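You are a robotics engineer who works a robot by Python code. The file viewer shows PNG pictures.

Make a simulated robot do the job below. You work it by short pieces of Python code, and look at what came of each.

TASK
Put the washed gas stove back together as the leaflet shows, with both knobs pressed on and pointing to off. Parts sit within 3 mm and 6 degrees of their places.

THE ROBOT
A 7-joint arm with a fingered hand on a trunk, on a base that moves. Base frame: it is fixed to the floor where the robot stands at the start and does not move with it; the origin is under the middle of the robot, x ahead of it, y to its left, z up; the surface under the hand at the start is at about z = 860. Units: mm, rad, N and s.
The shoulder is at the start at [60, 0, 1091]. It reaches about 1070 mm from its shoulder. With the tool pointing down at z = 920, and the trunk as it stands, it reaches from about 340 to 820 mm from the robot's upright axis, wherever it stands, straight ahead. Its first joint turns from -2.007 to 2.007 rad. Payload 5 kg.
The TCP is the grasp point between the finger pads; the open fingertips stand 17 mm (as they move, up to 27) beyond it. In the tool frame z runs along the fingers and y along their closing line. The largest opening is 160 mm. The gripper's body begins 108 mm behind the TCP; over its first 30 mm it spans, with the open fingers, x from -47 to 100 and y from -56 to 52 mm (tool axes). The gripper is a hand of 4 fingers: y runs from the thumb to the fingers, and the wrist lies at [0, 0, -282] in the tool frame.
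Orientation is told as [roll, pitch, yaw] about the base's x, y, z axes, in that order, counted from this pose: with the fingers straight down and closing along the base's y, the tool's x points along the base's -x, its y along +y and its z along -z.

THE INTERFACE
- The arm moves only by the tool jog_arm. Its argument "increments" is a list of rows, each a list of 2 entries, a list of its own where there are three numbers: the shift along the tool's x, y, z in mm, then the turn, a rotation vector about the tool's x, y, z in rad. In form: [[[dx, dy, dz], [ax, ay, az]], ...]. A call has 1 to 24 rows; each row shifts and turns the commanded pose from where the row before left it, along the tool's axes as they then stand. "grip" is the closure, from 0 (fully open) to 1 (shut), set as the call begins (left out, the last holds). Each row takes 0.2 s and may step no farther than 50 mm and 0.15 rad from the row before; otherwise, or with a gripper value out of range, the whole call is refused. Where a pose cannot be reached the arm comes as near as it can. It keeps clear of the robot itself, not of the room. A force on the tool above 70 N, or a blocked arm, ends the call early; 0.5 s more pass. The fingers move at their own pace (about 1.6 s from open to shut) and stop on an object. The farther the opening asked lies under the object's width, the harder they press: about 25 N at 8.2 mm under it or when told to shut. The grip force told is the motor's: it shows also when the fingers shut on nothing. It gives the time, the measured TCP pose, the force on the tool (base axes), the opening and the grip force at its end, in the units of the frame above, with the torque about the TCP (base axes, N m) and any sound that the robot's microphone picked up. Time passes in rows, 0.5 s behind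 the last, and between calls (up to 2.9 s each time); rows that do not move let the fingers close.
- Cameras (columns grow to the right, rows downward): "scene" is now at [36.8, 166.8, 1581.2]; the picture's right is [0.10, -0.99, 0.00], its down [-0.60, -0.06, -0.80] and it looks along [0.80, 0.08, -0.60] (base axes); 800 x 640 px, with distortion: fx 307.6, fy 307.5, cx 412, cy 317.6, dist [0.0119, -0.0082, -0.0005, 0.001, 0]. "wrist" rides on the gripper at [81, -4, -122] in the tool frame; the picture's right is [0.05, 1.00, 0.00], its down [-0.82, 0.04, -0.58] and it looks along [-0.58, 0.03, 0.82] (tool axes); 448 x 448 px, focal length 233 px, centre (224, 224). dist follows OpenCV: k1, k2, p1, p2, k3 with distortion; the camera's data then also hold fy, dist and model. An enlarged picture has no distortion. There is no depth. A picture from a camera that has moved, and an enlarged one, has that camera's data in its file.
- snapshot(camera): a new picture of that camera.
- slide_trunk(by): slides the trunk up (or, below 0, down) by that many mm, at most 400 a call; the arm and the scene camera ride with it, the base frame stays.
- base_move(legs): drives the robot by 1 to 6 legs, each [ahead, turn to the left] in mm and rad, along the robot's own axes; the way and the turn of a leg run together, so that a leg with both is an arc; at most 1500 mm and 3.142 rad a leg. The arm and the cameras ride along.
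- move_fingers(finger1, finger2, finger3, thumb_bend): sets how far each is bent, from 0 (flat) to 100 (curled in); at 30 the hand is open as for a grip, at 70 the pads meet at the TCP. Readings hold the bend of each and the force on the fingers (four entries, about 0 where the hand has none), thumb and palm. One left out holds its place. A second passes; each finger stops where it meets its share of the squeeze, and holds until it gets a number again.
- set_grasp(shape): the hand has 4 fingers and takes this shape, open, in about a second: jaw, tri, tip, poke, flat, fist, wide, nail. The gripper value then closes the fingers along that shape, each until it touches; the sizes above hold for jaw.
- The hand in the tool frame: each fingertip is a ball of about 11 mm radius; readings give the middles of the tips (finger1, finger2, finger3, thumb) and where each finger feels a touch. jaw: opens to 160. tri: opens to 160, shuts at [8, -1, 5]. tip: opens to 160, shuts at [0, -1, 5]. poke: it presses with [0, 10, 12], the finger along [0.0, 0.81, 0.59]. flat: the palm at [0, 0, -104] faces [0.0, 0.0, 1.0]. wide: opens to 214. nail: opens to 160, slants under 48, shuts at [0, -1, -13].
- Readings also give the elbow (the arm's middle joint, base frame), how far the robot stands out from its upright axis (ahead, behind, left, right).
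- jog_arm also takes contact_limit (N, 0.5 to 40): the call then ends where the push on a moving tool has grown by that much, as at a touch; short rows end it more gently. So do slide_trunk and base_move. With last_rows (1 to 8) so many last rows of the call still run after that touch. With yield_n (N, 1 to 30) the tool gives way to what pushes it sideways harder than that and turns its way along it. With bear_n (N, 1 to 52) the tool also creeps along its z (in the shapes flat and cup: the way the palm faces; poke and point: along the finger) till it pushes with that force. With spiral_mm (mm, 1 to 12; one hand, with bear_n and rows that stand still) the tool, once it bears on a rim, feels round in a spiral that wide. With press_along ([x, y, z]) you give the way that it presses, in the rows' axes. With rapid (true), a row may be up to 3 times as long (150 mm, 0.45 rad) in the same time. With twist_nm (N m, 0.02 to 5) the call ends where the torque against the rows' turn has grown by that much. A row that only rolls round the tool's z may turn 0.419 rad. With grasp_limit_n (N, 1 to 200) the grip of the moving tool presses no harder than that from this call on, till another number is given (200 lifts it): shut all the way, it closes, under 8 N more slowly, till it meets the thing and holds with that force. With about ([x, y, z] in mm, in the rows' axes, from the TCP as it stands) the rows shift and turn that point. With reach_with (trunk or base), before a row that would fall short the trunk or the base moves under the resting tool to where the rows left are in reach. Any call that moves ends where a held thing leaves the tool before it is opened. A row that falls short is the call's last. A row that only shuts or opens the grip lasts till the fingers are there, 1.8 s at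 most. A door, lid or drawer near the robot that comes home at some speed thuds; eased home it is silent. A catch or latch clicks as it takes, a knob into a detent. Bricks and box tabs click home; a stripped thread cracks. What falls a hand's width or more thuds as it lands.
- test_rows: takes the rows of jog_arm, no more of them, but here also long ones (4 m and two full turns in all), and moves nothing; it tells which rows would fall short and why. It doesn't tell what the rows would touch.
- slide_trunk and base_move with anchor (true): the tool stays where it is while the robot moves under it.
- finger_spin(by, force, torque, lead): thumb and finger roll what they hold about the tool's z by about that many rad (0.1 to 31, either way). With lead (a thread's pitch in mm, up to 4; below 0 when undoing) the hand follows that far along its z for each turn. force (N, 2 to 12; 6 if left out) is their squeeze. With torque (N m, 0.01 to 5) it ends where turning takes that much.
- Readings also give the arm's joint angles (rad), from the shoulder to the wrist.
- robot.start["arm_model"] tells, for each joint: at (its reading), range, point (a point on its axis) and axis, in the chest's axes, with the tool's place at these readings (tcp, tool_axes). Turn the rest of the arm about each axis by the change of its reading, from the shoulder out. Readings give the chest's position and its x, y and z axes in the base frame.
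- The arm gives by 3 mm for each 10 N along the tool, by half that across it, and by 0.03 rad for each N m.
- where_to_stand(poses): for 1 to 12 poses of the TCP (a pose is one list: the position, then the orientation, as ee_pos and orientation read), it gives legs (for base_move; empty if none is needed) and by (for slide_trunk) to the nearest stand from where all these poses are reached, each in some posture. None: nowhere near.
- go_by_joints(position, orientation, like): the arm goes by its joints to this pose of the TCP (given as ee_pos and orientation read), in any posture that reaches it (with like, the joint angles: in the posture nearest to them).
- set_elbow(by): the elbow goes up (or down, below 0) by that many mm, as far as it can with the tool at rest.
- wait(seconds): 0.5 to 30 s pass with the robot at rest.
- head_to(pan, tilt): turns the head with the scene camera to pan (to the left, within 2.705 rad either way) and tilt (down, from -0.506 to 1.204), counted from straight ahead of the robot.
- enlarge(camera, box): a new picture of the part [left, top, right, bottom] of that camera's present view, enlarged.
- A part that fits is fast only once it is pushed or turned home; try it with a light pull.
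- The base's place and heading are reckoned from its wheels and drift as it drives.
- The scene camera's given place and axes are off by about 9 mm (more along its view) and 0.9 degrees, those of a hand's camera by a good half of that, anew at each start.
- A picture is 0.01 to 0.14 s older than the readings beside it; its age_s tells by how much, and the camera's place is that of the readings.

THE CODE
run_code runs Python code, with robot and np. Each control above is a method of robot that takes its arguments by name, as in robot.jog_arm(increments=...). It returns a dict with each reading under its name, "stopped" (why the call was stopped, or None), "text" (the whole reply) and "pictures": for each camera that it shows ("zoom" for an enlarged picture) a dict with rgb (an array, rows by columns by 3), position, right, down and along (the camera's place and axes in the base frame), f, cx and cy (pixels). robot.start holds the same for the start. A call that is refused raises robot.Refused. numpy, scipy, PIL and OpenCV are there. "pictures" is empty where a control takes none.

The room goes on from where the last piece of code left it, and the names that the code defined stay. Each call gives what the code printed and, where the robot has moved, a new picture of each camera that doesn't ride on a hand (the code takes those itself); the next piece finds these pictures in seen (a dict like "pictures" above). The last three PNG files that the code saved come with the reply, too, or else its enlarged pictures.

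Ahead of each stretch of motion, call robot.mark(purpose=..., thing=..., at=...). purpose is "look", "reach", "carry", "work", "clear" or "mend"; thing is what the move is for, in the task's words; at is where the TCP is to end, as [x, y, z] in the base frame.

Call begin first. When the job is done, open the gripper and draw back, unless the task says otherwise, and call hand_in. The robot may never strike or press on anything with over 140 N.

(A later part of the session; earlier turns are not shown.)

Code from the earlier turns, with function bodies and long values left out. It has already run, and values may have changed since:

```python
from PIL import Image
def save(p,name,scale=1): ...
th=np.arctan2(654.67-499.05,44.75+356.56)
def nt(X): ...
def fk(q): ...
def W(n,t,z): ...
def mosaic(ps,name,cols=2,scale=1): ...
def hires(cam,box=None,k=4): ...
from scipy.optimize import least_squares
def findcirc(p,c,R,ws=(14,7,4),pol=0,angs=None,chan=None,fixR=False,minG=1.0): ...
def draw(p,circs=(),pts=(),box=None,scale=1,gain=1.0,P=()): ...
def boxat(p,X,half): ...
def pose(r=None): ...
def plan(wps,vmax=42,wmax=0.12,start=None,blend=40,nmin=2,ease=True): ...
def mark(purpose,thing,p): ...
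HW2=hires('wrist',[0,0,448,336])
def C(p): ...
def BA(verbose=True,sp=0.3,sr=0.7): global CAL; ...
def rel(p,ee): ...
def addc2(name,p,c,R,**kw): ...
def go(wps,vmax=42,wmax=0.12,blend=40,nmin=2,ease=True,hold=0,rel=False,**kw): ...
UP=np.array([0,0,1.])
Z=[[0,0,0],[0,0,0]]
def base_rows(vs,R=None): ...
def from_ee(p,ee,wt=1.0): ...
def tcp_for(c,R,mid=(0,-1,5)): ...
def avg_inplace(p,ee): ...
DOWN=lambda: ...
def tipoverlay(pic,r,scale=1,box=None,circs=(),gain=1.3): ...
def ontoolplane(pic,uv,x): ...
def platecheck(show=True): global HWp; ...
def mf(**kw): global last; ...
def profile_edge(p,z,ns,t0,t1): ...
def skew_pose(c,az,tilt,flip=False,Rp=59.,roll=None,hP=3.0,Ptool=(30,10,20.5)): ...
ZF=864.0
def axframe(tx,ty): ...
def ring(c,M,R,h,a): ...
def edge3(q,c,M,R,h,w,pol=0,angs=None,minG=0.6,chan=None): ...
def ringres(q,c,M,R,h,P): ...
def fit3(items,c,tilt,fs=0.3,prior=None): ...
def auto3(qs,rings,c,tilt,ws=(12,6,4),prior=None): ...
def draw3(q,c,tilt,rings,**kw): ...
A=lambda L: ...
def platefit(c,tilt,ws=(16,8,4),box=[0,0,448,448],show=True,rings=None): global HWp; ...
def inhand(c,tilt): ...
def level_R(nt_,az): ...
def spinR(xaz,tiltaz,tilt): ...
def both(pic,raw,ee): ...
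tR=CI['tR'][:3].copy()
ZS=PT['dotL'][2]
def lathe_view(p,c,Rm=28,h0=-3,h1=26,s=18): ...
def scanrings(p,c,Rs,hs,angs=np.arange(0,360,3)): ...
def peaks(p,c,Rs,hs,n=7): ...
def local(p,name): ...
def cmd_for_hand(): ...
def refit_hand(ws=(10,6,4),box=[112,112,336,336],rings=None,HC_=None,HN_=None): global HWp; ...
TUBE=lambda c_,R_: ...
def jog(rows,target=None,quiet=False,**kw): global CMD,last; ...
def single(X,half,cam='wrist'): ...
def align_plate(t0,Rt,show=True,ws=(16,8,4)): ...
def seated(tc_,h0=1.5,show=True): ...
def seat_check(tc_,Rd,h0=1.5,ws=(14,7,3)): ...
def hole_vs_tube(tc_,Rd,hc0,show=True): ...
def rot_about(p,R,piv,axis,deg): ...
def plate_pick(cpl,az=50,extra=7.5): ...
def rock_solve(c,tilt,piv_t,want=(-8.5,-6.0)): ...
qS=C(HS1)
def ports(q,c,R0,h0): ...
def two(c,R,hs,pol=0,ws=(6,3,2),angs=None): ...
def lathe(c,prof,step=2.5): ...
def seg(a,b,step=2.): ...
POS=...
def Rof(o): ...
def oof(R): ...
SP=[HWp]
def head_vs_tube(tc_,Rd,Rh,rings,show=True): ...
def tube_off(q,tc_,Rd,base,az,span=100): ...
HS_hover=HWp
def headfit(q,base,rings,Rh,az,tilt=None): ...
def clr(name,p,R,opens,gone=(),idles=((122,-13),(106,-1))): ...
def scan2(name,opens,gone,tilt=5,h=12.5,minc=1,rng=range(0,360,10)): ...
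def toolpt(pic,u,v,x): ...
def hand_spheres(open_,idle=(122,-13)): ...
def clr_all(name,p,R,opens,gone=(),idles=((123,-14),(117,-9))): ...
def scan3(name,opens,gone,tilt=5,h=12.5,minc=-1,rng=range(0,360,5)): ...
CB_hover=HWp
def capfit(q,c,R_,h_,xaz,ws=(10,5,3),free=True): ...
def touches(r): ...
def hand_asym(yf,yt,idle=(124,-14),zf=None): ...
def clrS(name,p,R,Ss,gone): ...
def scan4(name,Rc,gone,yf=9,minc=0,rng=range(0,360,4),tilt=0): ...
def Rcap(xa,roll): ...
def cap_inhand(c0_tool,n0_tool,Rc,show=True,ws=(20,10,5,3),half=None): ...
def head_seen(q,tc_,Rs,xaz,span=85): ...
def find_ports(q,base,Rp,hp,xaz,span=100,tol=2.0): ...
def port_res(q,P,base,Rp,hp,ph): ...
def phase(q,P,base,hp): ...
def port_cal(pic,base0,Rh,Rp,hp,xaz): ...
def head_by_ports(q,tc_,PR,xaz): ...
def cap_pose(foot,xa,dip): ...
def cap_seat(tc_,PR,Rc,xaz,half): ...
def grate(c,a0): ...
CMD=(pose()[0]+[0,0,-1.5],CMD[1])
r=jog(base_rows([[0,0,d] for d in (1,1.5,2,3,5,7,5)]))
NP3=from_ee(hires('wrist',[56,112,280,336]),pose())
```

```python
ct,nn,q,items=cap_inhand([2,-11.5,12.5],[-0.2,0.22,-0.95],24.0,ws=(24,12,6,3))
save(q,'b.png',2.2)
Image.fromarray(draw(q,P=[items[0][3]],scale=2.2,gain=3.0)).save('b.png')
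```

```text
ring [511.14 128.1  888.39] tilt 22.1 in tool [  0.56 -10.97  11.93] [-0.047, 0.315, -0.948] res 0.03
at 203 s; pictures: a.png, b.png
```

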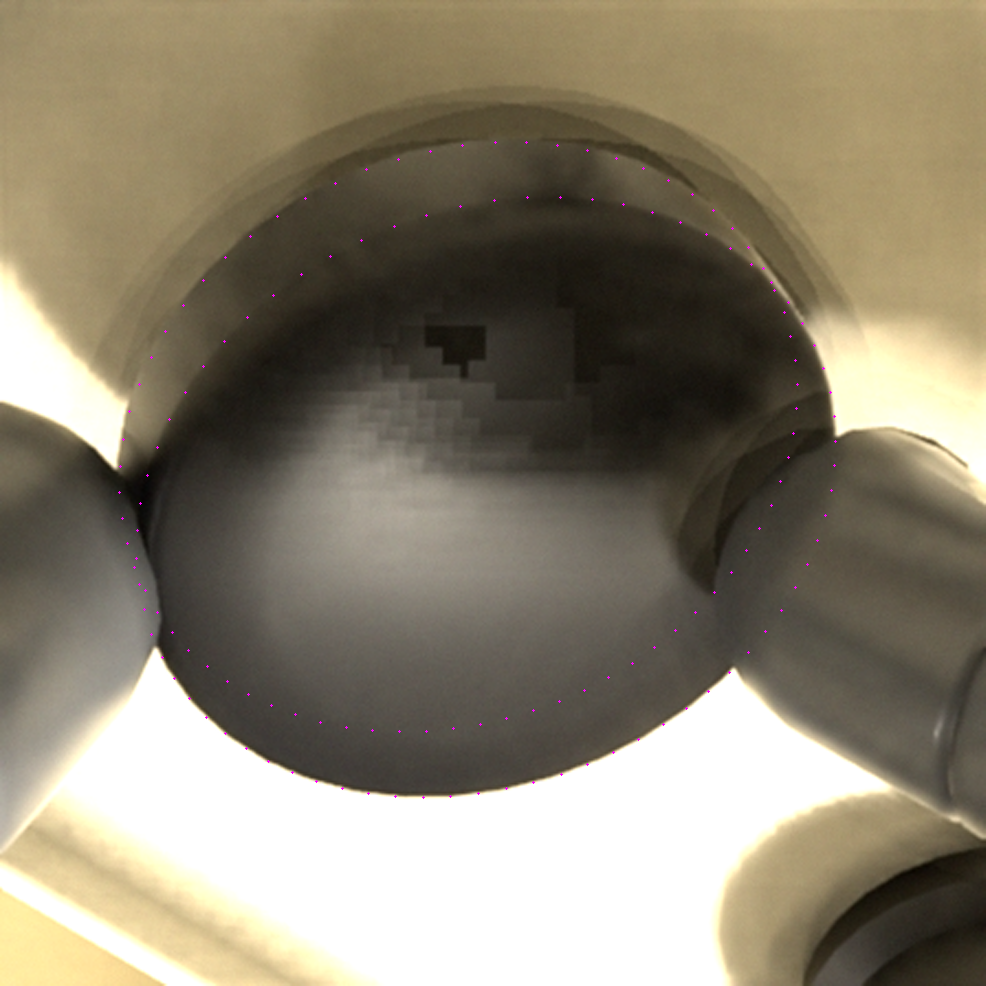

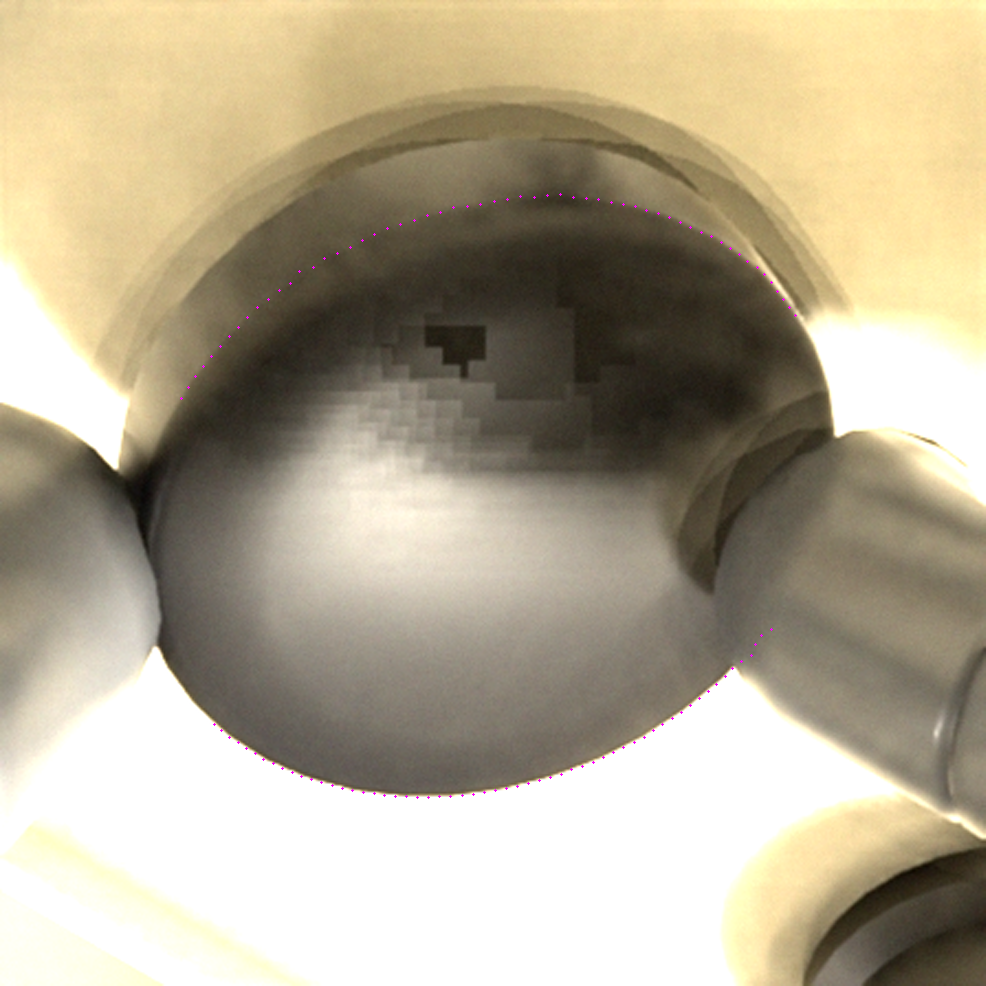

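```python
r=mf(finger2=73); touches(r)
if r['finger forces'][4]>1:
    ct,nn,q,items=cap_inhand(ct,nn,24.0,ws=(30,14,6,3))
else:
    save(single(W(*POS['cs'],ZF),60),'a.png',2)
```

```text
t=203.4 stop=None nt=[517.65 118.46 899.4 ] F=[-0.7  0.   0. ] T=[ 0.   -0.03 -0.02] w=168.4 gf=2.2 ff=[0.0, 2.2, 0.0, 0.0, 2.2, 0.1]
   q [-0.932, 0.611, -0.183, 1.991, 0.148, 0.651, 1.309] elbow [ 341.24  -49.63 1491.9 ] chest z 1199.3 tips [[29.1, 128.1, -18.7], [0.2, 7.9, 5.1], [-29.5, 126.0, -15.8], [-0.2, -52.7, 5.9]]
   >> mean force: [0.14, 0.29, -0.41]
   >> touch: [-, [5.4, 5.3, 17.0], -, [-0.3, -40.5, 8.4]]
   bend [0.0, 71.0, 0.0, 53.0]
   f1 ball nt [618.63  33.03  45.94]
   f2 ball nt [522.35 112.54  29.81] touch h 18.1 d [ 5.2 -2.6 11.9]
   f3 ball nt [570.48  -0.46  43.29]
   th ball nt [485.57 160.61  32.83] touch h 29.6 d [-0.1 12.2  2.5]
ring [506.96 133.37 886.96] tilt 14.6 in tool [  0.48 -17.52  13.57] [-0.067, 0.182, -0.981] res 0.02
at 203 s; pictures: scene, a.png
```

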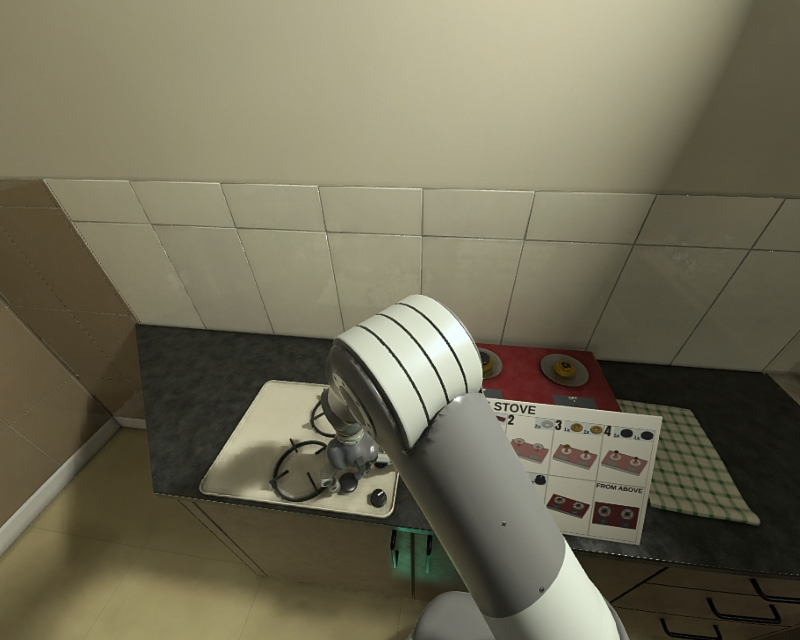

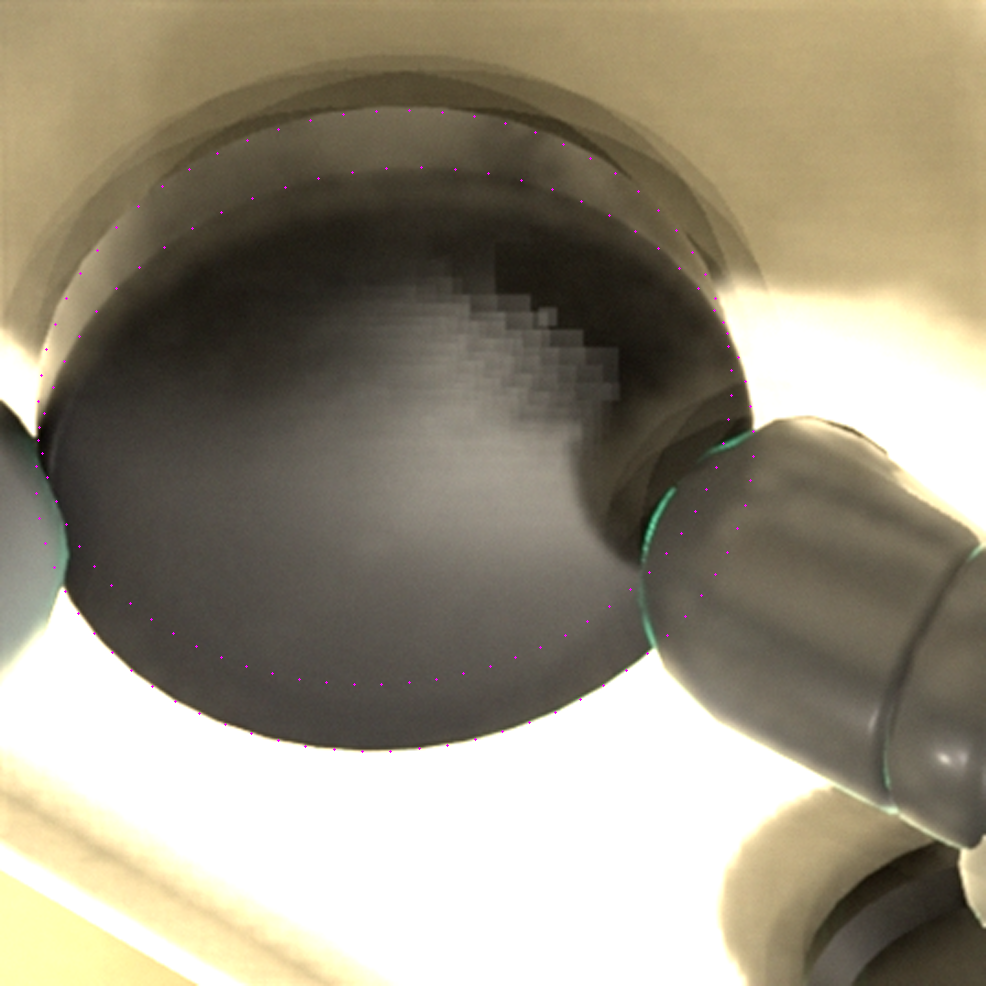

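```python
pA,RA=pose(); mark('mend','small cap',pA+[0,0,-12])
r=jog(base_rows([[0,0,-4],[0,0,-3],[0,0,-1.5]]+[[0,0,-0.7]]*7),contact_limit=2.5); touches(r); print(r['bend'])
ct,nn,q,items=cap_inhand(ct+[0,-2,-1.5],nn,24.0,ws=(30,14,6,3))
def on_cap(r,ct,nn):
    for i in (1,3):
        if r.get('touch') and r['touch'][i] is not None:
            v=np.array(r['touch'][i])-ct; h=v@nn; print('   touch',i,'h on cap',round(7.5+h,1),'radial',np.linalg.norm(v-h*nn).round(1))
    e=np.cross(nn,[-1,0,0]); e*=np.sign(e[1])/np.linalg.norm(e); print('   pad centre to edge',np.linalg.norm(ct+24*e-r['fingertips'][1]).round(1))
on_cap(r,ct,nn)
```

```text
t=206.1 stop=stopped in row 10: the force on the tool changed by as much as was asked; the commanded pose now lies on the row's line, as far along as the tool got nt=[515.15 117.82 888.7 ] F=[-1.1 -0.6  1.2] T=[0.02 0.   0.  ] w=165.7 gf=4.1 ff=[0.0, 4.2, 0.1, 0.0, 4.6, 0.0]
   q [-0.929, 0.634, -0.175, 1.986, 0.162, 0.628, 1.309] elbow [ 346.5   -46.31 1485.7 ] chest z 1199.3 tips [[29.1, 128.1, -18.7], [-0.4, 9.1, 5.6], [-29.5, 126.0, -15.8], [0.3, -48.9, 2.0]]
   >> touch: [-, [1.7, 5.7, 16.5], -, [1.3, -39.2, 5.2]]
   >> joints allow a turn about the tool's z of: [2.967, -5.236]
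   >> stopped in row 10: the force on the tool changed by as much as was asked; the commanded pose now lies on the row's line, as far along as the tool got
   f1 ball nt [616.13  32.39  35.24]
   f2 ball nt [520.08 110.6   18.54] touch h 7.9 d [ 2.1 -3.4 10.9]
   f3 ball nt [567.98  -1.1   32.59]
   th ball nt [485.91 157.05  25.78] touch h 22.0 d [1.  9.7 3.2]
[0.0, 71.0, 0.0, 50.0]
ring [505.84 131.58 878.84] tilt 18.2 in tool [  0.89 -15.94  10.89] [0.049, 0.248, -0.967] res 0.02
   touch 1 h on cap 7.5 radial 22.4
   touch 3 h on cap 7.2 radial 23.9
   pad centre to edge 11.5
at 206 s; pictures: scene, a.png
```

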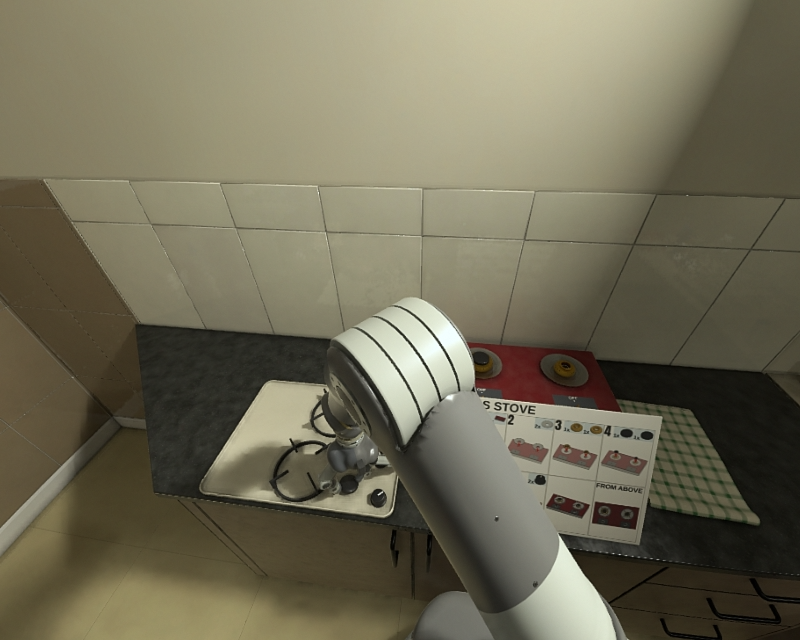

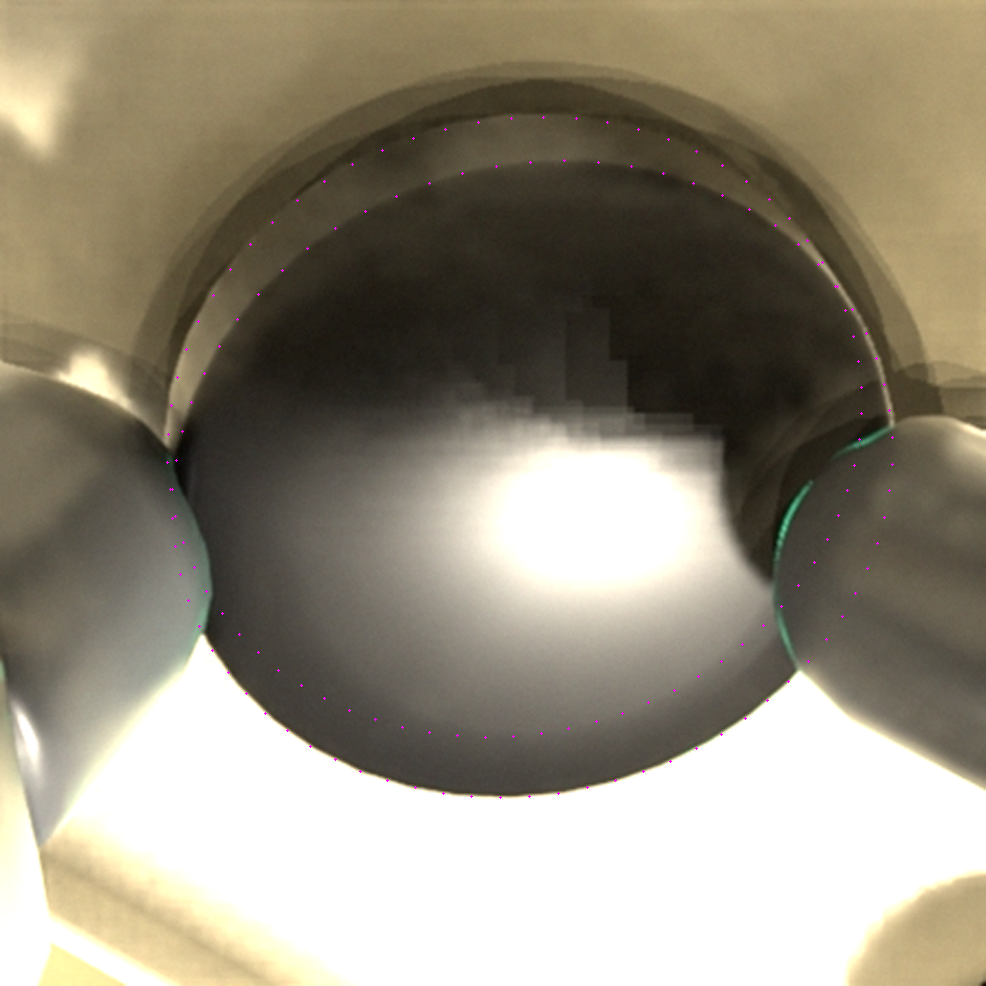

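```python
mark('carry','small cap',np.array([tR[0],tR[1],ZS+23+15]))
r=jog(base_rows([[0,0,d] for d in (1.5,3,5,6,4)])+[Z]); touches(r); print(r['bend'])
ct,nn,q,items=cap_inhand(ct,nn,24.0,ws=(30,14,6,3)); on_cap(r,ct,nn)
```

```text
t=207.3 stop=None nt=[517.81 116.68 907.6 ] F=[ 0.2  0.6 -0.6] T=[ 0.01  0.01 -0.01] w=164.6 gf=4.0 ff=[0.0, 3.9, 0.0, 0.1, 3.7, 0.0]
   q [-0.939, 0.592, -0.19, 1.991, 0.138, 0.672, 1.311] elbow [ 337.32  -50.9  1496.3 ] chest z 1199.3 tips [[29.1, 128.1, -18.7], [0.3, 11.1, 6.5], [-29.5, 126.0, -15.8], [0.5, -47.6, 6.4]]
   >> touch: [-, [3.5, 9.8, 18.2], -, [-0.5, -38.2, 9.0]]
   >> joints allow a turn about the tool's z of: [2.967, -5.236]
   f1 ball nt [618.62  31.05  54.14]
   f2 ball nt [524.45 108.32  36.41] touch h 24.8 d [ 3.2 -1.3 11.7]
   f3 ball nt [570.41  -2.35  51.49]
   th ball nt [489.42 155.27  40.21] touch h 37.0 d [-1.   9.4  2.6]
[0.0, 70.0, 0.0, 55.0]
ring [509.54 129.09 894.9 ] tilt 14.4 in tool [  0.88 -14.06  13.61] [-0.007, 0.188, -0.982] res 0.02
   touch 1 h on cap 7.4 radial 24.4
   touch 3 h on cap 7.5 radial 24.6
   pad centre to edge 11.7
at 207 s; pictures: scene, a.png
```

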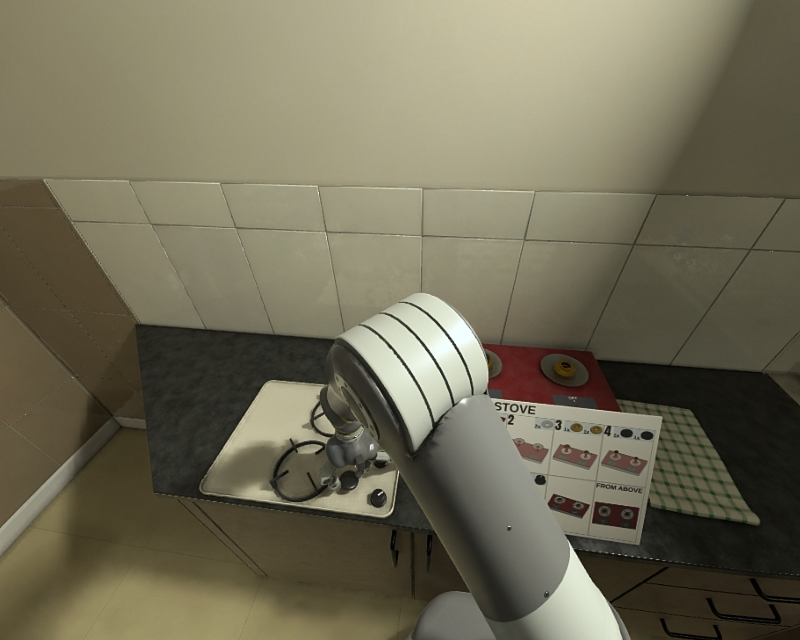

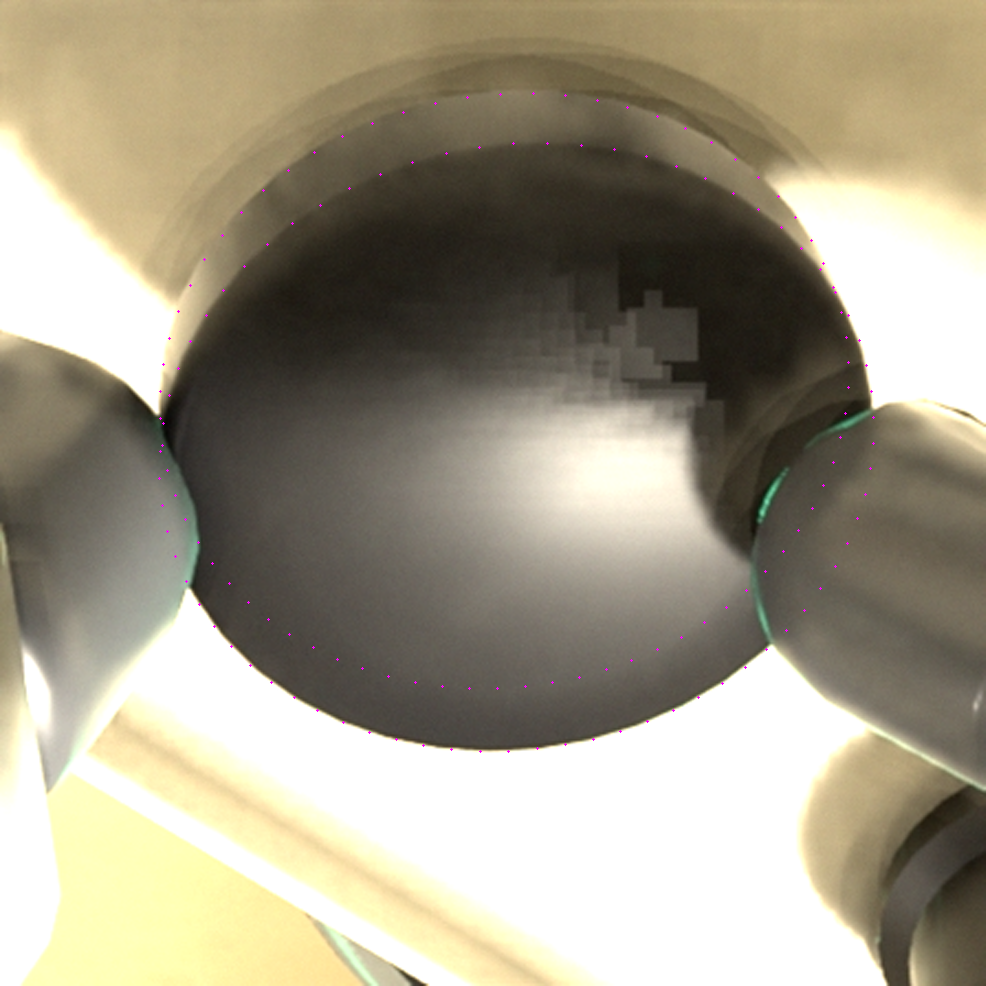

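```python
HN=np.array([0.0,0.22,-0.975]); HN/=np.linalg.norm(HN); HC=np.array([0.9,-13.5,13.])-7.5*HN
wps=[cap_pose(W(600,112,925),36,13),cap_pose(W(765,15,960),30,10),cap_pose(W(848,-150,980),22,7),cap_pose(W(900,-400,982),16,5),cap_pose(W(926.9,-472.4,970),15,5)]
print(len(plan(wps,36,0.1,start=CMD,blend=70)))
r=go(wps,vmax=38,wmax=0.1,blend=70); touches(r); print(r['bend'])
if r['finger forces'][4]>1:
    ct,nn,q2,items=cap_inhand(ct,nn,24.0,ws=(30,14,6,3),half=42); on_cap(r,ct,nn)
```

```text
25
t=212.6 stop=None nt=[ 929.5  -483.68  995.2 ] F=[ 0.1  0.2 -0.2] T=[-0.03  0.03 -0.03] w=164.9 gf=3.6 ff=[0.0, 3.7, 0.0, 0.0, 3.7, 0.1] err=[0.29 0.82 3.03] rot=[-0.16 -0.4   0.11]
   q [0.141, 1.119, -0.424, 0.759, -0.145, 1.463, 0.52] elbow [ 551.63 -309.47 1336.7 ] chest z 1199.3 tips [[29.1, 128.1, -18.7], [0.3, 11.1, 6.5], [-29.5, 126.0, -15.8], [0.5, -47.6, 6.4]]
   >> touch: [-, [3.2, 8.9, 18.4], -, [0.3, -38.3, 8.3]]
   >> joints allow a turn about the tool's z of: [2.793, -3.665]
   f1 ball nt [ 989.83 -596.04  167.83]
   f2 ball nt [ 932.91 -495.09  126.33] touch h 114.2 d [ 2.9 -2.2 11.9]
   f3 ball nt [ 932.83 -609.7   164.43]
   th ball nt [ 917.99 -438.91  118.18] touch h 117.6 d [-0.2  9.3  1.9]
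[0.0, 70.0, 0.0, 55.0]
ring [ 930.43 -470.13  981.54] tilt 5.1 in tool [  4.37 -14.64  11.74] [0.092, 0.153, -0.984] res 0.07
   touch 1 h on cap 4.4 radial 24.3
   touch 3 h on cap 6.9 radial 24.2
   pad centre to edge 10.0
at 213 s; pictures: scene, a.png
```

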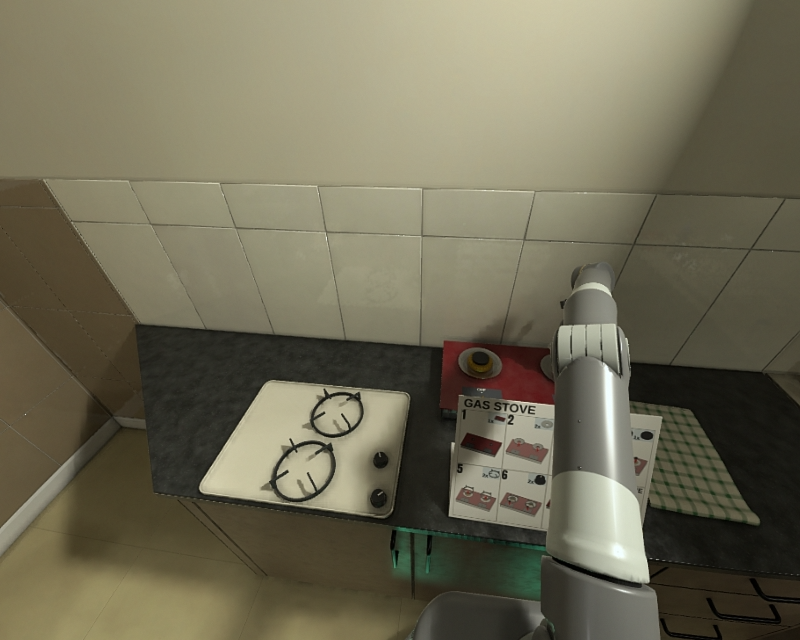

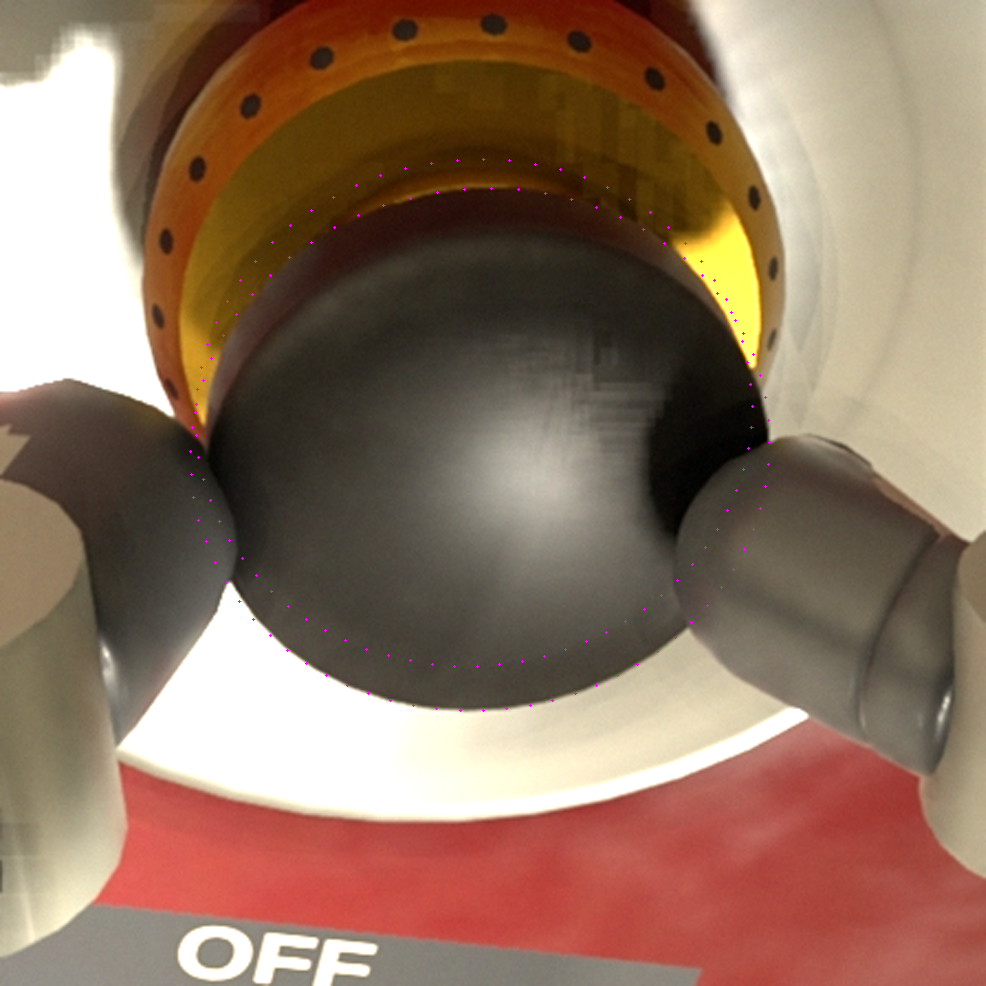

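```python
def cap_inhand2(ct0,nn0,Rc,ws=(8,5,3),half=42):
    p_,R_=pose(); c=p_+R_@np.array(ct0,float); nrm=R_@np.array(nn0,float); nrm/=np.linalg.norm(nrm)
    pic=single(c,half); q=C(pic); t0=np.cross(UP,nrm)[:2]; tilt=t0/max(1e-9,np.linalg.norm(t0))*np.arccos(nrm[2])
    xa=np.degrees(np.arctan2(R_[1,0],R_[0,0]))
    im=q['rgb'].astype(np.float32); q2=dict(q); q2['rgb']=np.repeat(np.clip((im[...,0]-im[...,2])/(im.sum(2)+12)*400,0,255)[...,None],3,2).astype(np.uint8)
    for w in ws:
        M=axframe(*tilt)
        items=[(q,Rc,0,edge3(q,c,M,Rc,0,w,1,angs=np.arange(xa+125,xa+235,1.5),minG=0.3)),(q,Rc,-7.5,edge3(q,c,M,Rc,-7.5,w,1,angs=np.arange(xa-62,xa+62,2.),minG=0.2)),
               (q,Rc,0,edge3(q2,c,M,Rc,0,min(w,4),1,angs=np.arange(xa-55,xa+55,3.),minG=0.5))]
        c,tilt,res=fit3(items,c,tilt)
    M=axframe(*tilt); ct,nt_=R_.T@(c-p_),R_.T@M[:,2]
    print('ring',nt(c),'tilt',np.degrees(np.linalg.norm(tilt)).round(1),'in tool',ct,nt_.round(3).tolist(),'res',np.median(np.abs(res)).round(2))
    Image.fromarray(draw3(q,c,tilt,[(Rc,0),(Rc,-7.5)],scale=2.2,gain=2.0)).save('a.png')
    return ct,nt_
ct0=np.array([0.88,-14.06,13.61]); nn0=np.array([-0.007,0.188,-0.982])
ct,nn=cap_inhand2(ct0,nn0,24.0)
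def port_cal(pic,base0,Rh,Rp,hp,xaz):
    q=C(pic); top=findcirc(q,base0+[0,0,23],Rh,ws=(8,5,3)); o=q['position']; base=o+(top['c']-o)*Rh/top['R']-[0,0,23]
    P=find_ports(q,base,Rp,hp,xaz,85); s_=least_squares(lambda x:port_res(q,P,base,*x),[Rp,hp,phase(q,P,base,hp)],loss='cauchy',f_scale=0.1)
    print('ports',len(P),s_.x.round(2),np.median(np.abs(s_.fun)).round(3),'base',nt(base)); return s_.x[:2]
port_cal(HS_hover,W(647.85,84.9,ZF),14.6,30,15.2,30)
PORT_S=port_cal(SP[1],W(926.8,-472.3,ZS+5.2),14.6,30,15.2,10)
pic=single(np.array([tR[0],tR[1],ZS+19]),40); q=C(pic)
hs_,P=head_by_ports(q,W(926.9,-472.4,0),PORT_S,15)
pA,RA=pose(); print('cap foot',nt(pA+RA@(ct-7.5*nn)),nt(pA+RA@(ct0-7.5*nn0)))
```

```text
ring [ 927.39 -472.3   978.86] tilt 4.6 in tool [  0.86 -13.72  14.56] [0.016, 0.218, -0.976] res 0.07
ports 11 [30.17 14.97  0.13] 0.018 base [647.96  84.98 864.49]
ports 13 [30.16 15.05  0.05] 0.023 base [ 926.75 -472.29  934.07]
head base [ 927.35 -471.86  934.13] 14 0.014 | at known height [ 927.21 -471.92  933.72] 0.034
cap foot [ 927.16 -471.76  971.38] [ 927.27 -471.47  972.26]
at 213 s; pictures: a.png
```

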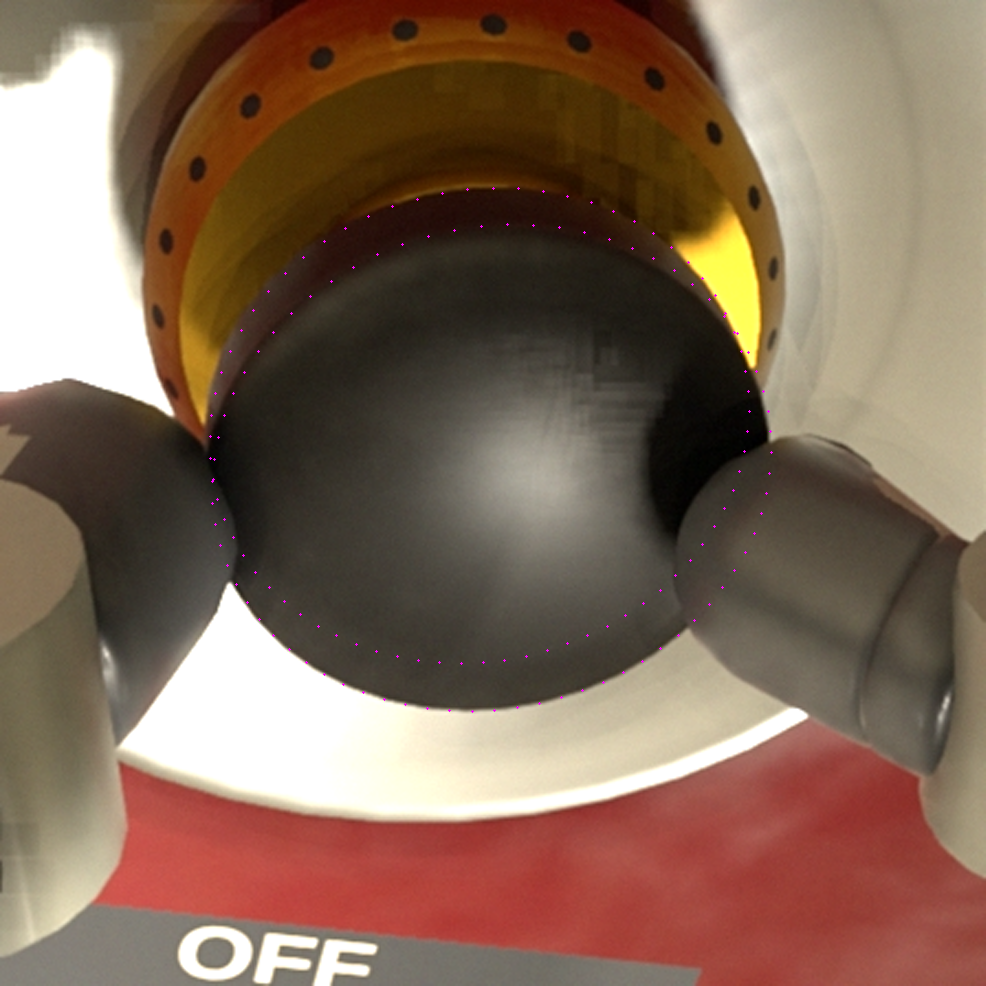

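```python
ctm=0.5*(ct+ct0); nnm=(nn+nn0)/np.linalg.norm(nn+nn0); HC=ctm-7.5*nnm; HN=nnm
pA,RA=pose(); foot=pA+RA@HC; d=(hs_-foot)*[1,1,0]
r=jog(base_rows([d*0.5+[0,0,-3.5],d*0.5+[0,0,-5],[0,0,-3]]))
pic=single(np.array([tR[0],tR[1],ZS+19]),40); q=C(pic)
hs_,P=head_by_ports(q,hs_,PORT_S,15); ct,nn=cap_inhand2(ctm,nnm,24.0)
pA,RA=pose(); foot=pA+RA@(0.5*(HC+ct-7.5*nn)); d=(hs_-foot)*[1,1,0]; print('foot',nt(foot),'offset',nt(d))
if np.linalg.norm(d)<1.8:
    r=jog(base_rows([d*0.8+[0,0,-1.2],[0,0,-1.5]]+[[0,0,-0.8]]*9),contact_limit=2.0); touches(r)
    pic=single(np.array([tR[0],tR[1],ZS+19]),40); q=C(pic)
    hs_,P=head_by_ports(q,hs_,PORT_S,15); ct,nn=cap_inhand2(ct,nn,24.0,ws=(12,6,3))
    pA,RA=pose(); print('foot rel. head',nt(pA+RA@(ct-7.5*nn)-hs_),nt(pA+RA@HC-hs_))
```

```text
t=213.6 stop=None nt=[ 929.77 -482.71  982.4 ] F=[-0.4 -0.9 -1. ] T=[ 0.01 -0.02  0.  ] w=164.9 gf=3.9 ff=[0.0, 3.7, 0.0, 0.1, 3.7, 0.0]
   q [0.147, 1.133, -0.417, 0.759, -0.134, 1.447, 0.524] elbow [ 554.61 -308.7  1328.8 ] chest z 1197.4 tips [[29.1, 128.1, -18.7], [0.3, 11.1, 6.5], [-29.5, 126.0, -15.8], [0.5, -47.6, 6.4]]
   >> touch: [-, [3.0, 9.3, 18.2], -, [0.2, -37.4, 8.9]]
   >> joints allow a turn about the tool's z of: [2.793, -3.665]
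head base [ 927.22 -471.22  932.96] 16 0.022 | at known height [ 927.5  -471.11  933.72] 0.079
ring [ 929.08 -471.16  968.46] tilt 6.0 in tool [  2.27 -13.11  12.3 ] [-0.013, 0.236, -0.972] res 0.07
foot [ 928.24 -470.44  960.05] offset [-1.02 -0.78 -0.  ]
t=216.3 stop=stopped in row 11: the force on the tool changed by as much as was asked; the commanded pose now lies on the row's line, as far along as the tool got nt=[ 928.49 -486.29  975.  ] F=[ 1.  -1.2 -0.1] T=[-0.01 -0.03  0.01] w=168.2 gf=0.6 ff=[0.1, 1.7, 0.0, 0.0, 0.1, 0.1]
   q [0.147, 1.138, -0.415, 0.771, -0.127, 1.424, 0.531] elbow [ 556.67 -307.25 1329.  ] chest z 1197.4 tips [[29.1, 128.1, -18.7], [0.3, 9.8, 5.7], [-29.5, 126.0, -15.8], [-0.5, -52.0, 2.1]]
   >> touch: [-, [3.2, 5.8, 17.6], -, -]
   >> joints allow a turn about the tool's z of: [2.793, -3.84]
   >> stopped in row 11: the force on the tool changed by as much as was asked; the commanded pose now lies on the row's line, as far along as the tool got
   f1 ball nt [ 988.84 -598.87  146.92]
   f2 ball nt [ 931.53 -496.32  106.67] touch h 94.4 d [ 2.9 -4.  11.9]
   f3 ball nt [ 931.84 -612.51  143.47]
   th ball nt [ 914.7  -436.94  101.92]
head base [ 926.77 -472.54  933.97] 17 0.018 | at known height [ 926.67 -472.57  933.72] 0.036
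ring [ 928.86 -473.15  962.47] tilt 8.6 in tool [  3.72 -14.16  10.74] [-0.016, 0.28, -0.96] res 0.13
foot rel. head [ 1.96  0.5  21.09] [-0.58 -1.55 17.73]
at 216 s; pictures: scene, a.png
```

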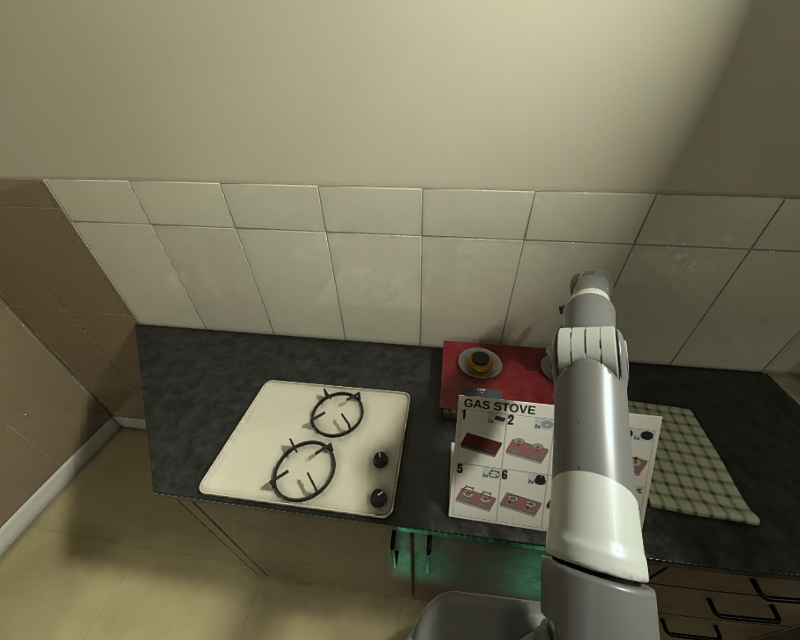

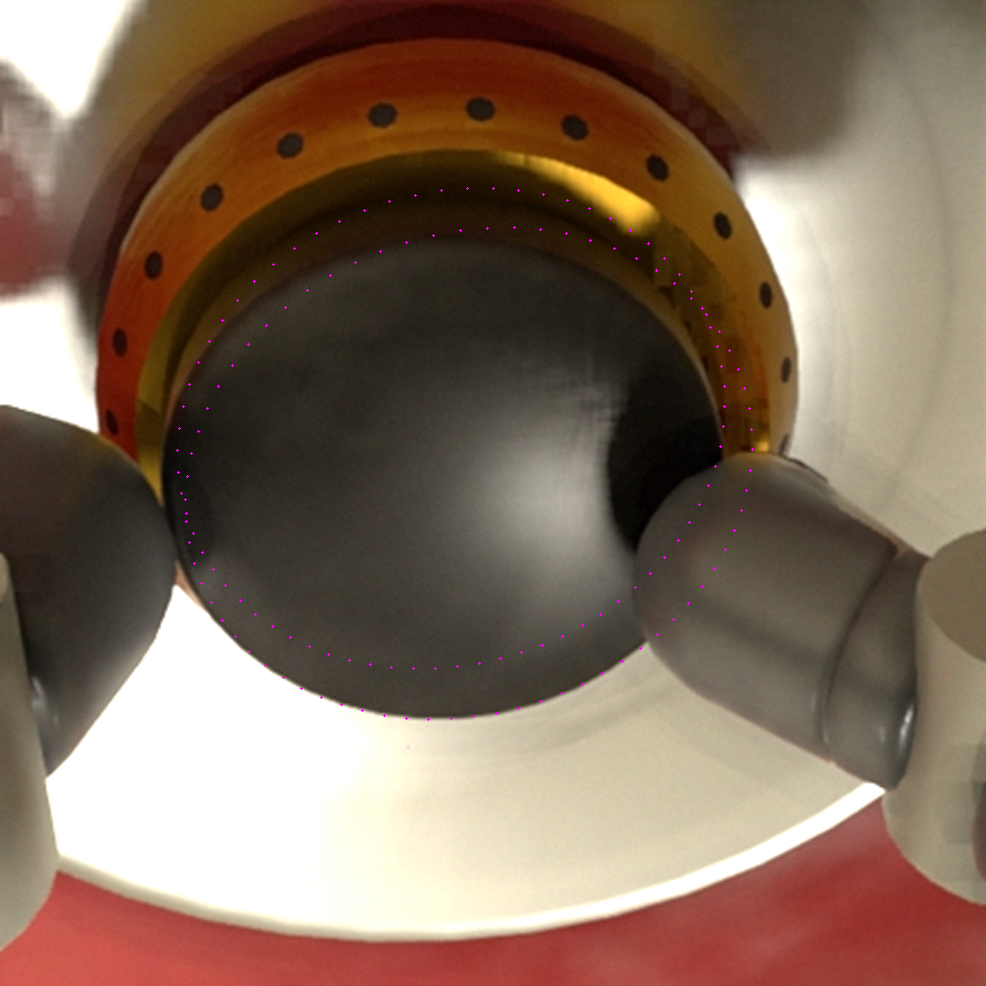

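```python
pA,RA=pose(); mark('clear','small cap',pA+[0,0,40])
r=mf(finger2=63,thumb_bend=44); touches(r)
def cap_seat(tc_,PR,Rc,xaz,half):
    pic=single(np.array([tc_[0],tc_[1],ZS+21]),half); q=C(pic)
    hb_,P=head_by_ports(q,tc_,PR,xaz)
    im=q['rgb'].astype(np.float32); sat=(im[...,0]-im[...,2])/(im.sum(2)+12)*400
    q2=dict(q); q2['rgb']=np.repeat(np.clip(sat,0,255)[...,None],3,2).astype(np.uint8)
    c=hb_+[0,0,25.5]; tilt=np.zeros(2); a0=xaz+np.degrees(th)
    for w in (10,5,3):
        M=axframe(*tilt); items=[(q2,Rc,0,edge3(q2,c,M,Rc,0,w,1,angs=np.arange(a0-85,a0+85,2.),minG=0.6)),(q,Rc,0,edge3(q,c,M,Rc,0,w,1,angs=np.arange(a0+85,a0+275,2.),minG=0.6))]; c,tilt,res=fit3(items,c,tilt)
    M=axframe(*tilt); print('cap foot rel. head',nt(c-7.5*M[:,2]-hb_),'tilt',np.degrees(np.linalg.norm(tilt)).round(1),nt(M[:,2]).round(3),'res',np.median(np.abs(res)).round(2))
    Image.fromarray(draw3(q,c,tilt,[(Rc,0)],scale=2.2,gain=2.0)).save('a.png')
    return pic
CAPR1=cap_seat(hs_,PORT_S,24.0,15,42)
```

```text
t=217.6 stop=None nt=[ 928.63 -483.99  975.5 ] F=[-0.7 -0.2 -1.1] T=[-0.03  0.03 -0.02] w=181.1 gf=0.0 ff=[0.0, 0.0, 0.0, 0.0, 0.1, 0.0]
   q [0.147, 1.138, -0.414, 0.773, -0.126, 1.424, 0.531] elbow [ 556.67 -307.25 1329.  ] chest z 1197.4 tips [[29.1, 128.1, -18.7], [0.1, 23.8, 6.3], [-29.5, 126.0, -15.8], [0.0, -65.1, 3.8]]
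   >> mean force: [0.24, -0.31, 0.14]
   bend [0.0, 63.0, 0.0, 45.0]
   f1 ball nt [ 988.98 -596.57  147.42]
   f2 ball nt [ 935.11 -507.54  108.46]
   f3 ball nt [ 931.98 -610.2   143.97]
   th ball nt [ 912.02 -422.19   98.97]
head base [ 926.81 -470.95  933.97] 18 0.046 | at known height [ 926.72 -470.97  933.72] 0.078
cap foot rel. head [-1.41  0.97 16.76] tilt 1.1 [0.01 0.01 1.  ] res 0.07
at 218 s; pictures: scene, a.png
```

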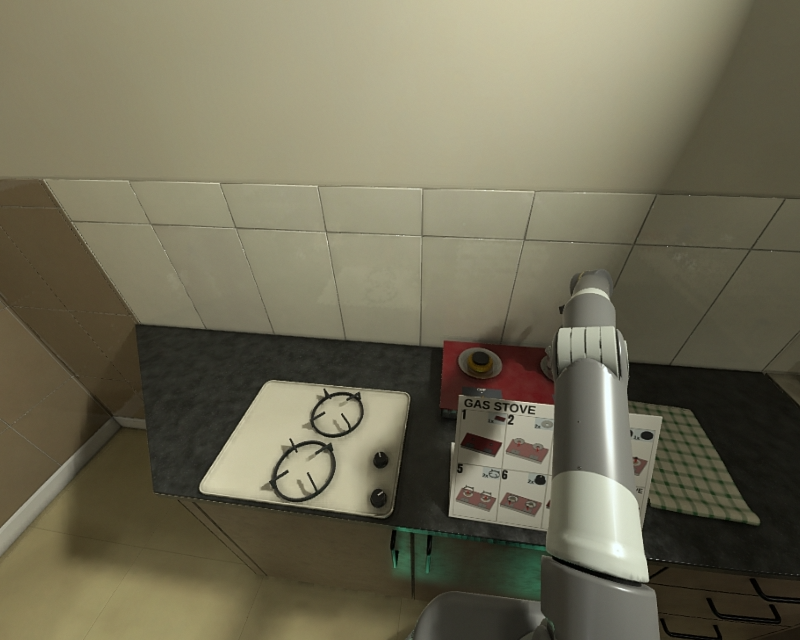

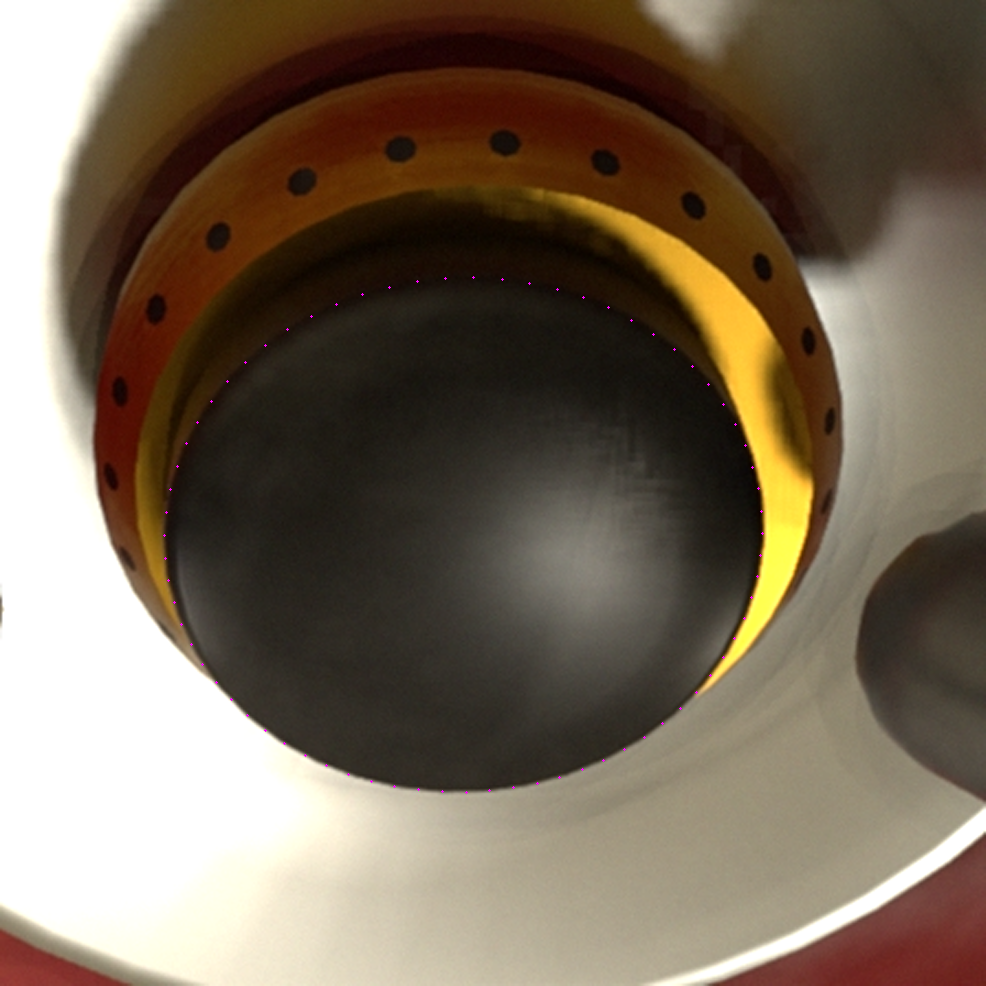

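```python
print('th -105 DIP',toolpt(SP[0],127/0.7,628/0.7,14).round(1),'PIP',toolpt(SP[0],118/0.7,765/0.7,16).round(1))
print('f1 (9,4) DIP',toolpt(SP[0],812/0.7,487/0.7,42).round(1),'PIP',toolpt(SP[0],1021/0.7,600/0.7,43).round(1))
print('f1 (94,3.5) DIP',toolpt(SP[1],1515/0.9,272/0.9,42).round(1),'PIP',toolpt(SP[1],1622/0.9,430/0.9,43).round(1))
print('th -48 DIP',toolpt(CB_hover,398/0.8,535/0.8,14).round(1),'PIP',toolpt(CB_hover,143/0.8,691/0.8,16).round(1))
q=C(CB_hover)
ims=[draw(q,box=boxat(q,W(580,210,ZF+25),200),scale=1.7,gain=2.0)]
q=C(HS_hover); ims.append(draw(q,box=[0,0,450,300],scale=1.5,gain=2.0))
ims.append(draw(C(NP3),box=[0,0,450,450],scale=1.5,gain=2.0))
ims.append(draw(qS,box=boxat(qS,W(709,233,ZF+20),170),scale=2,gain=1.6))
mosaic(ims,'a.png',2)
save(HW2,'b.png',0.7)
```

```text
th -105 DIP [ 14.  -90.8 -24.8] PIP [ 16.  -70.4 -58.5]
f1 (9,4) DIP [ 42.   29.2 -13.8] PIP [ 43.   47.3 -50.1]
f1 (94,3.5) DIP [ 42.   87.8 -22.7] PIP [ 43.   71.7 -58.7]
th -48 DIP [ 14.  -53.  -21.2] PIP [ 16.  -69.9 -57.8]
at 218 s; pictures: a.png, b.png
```

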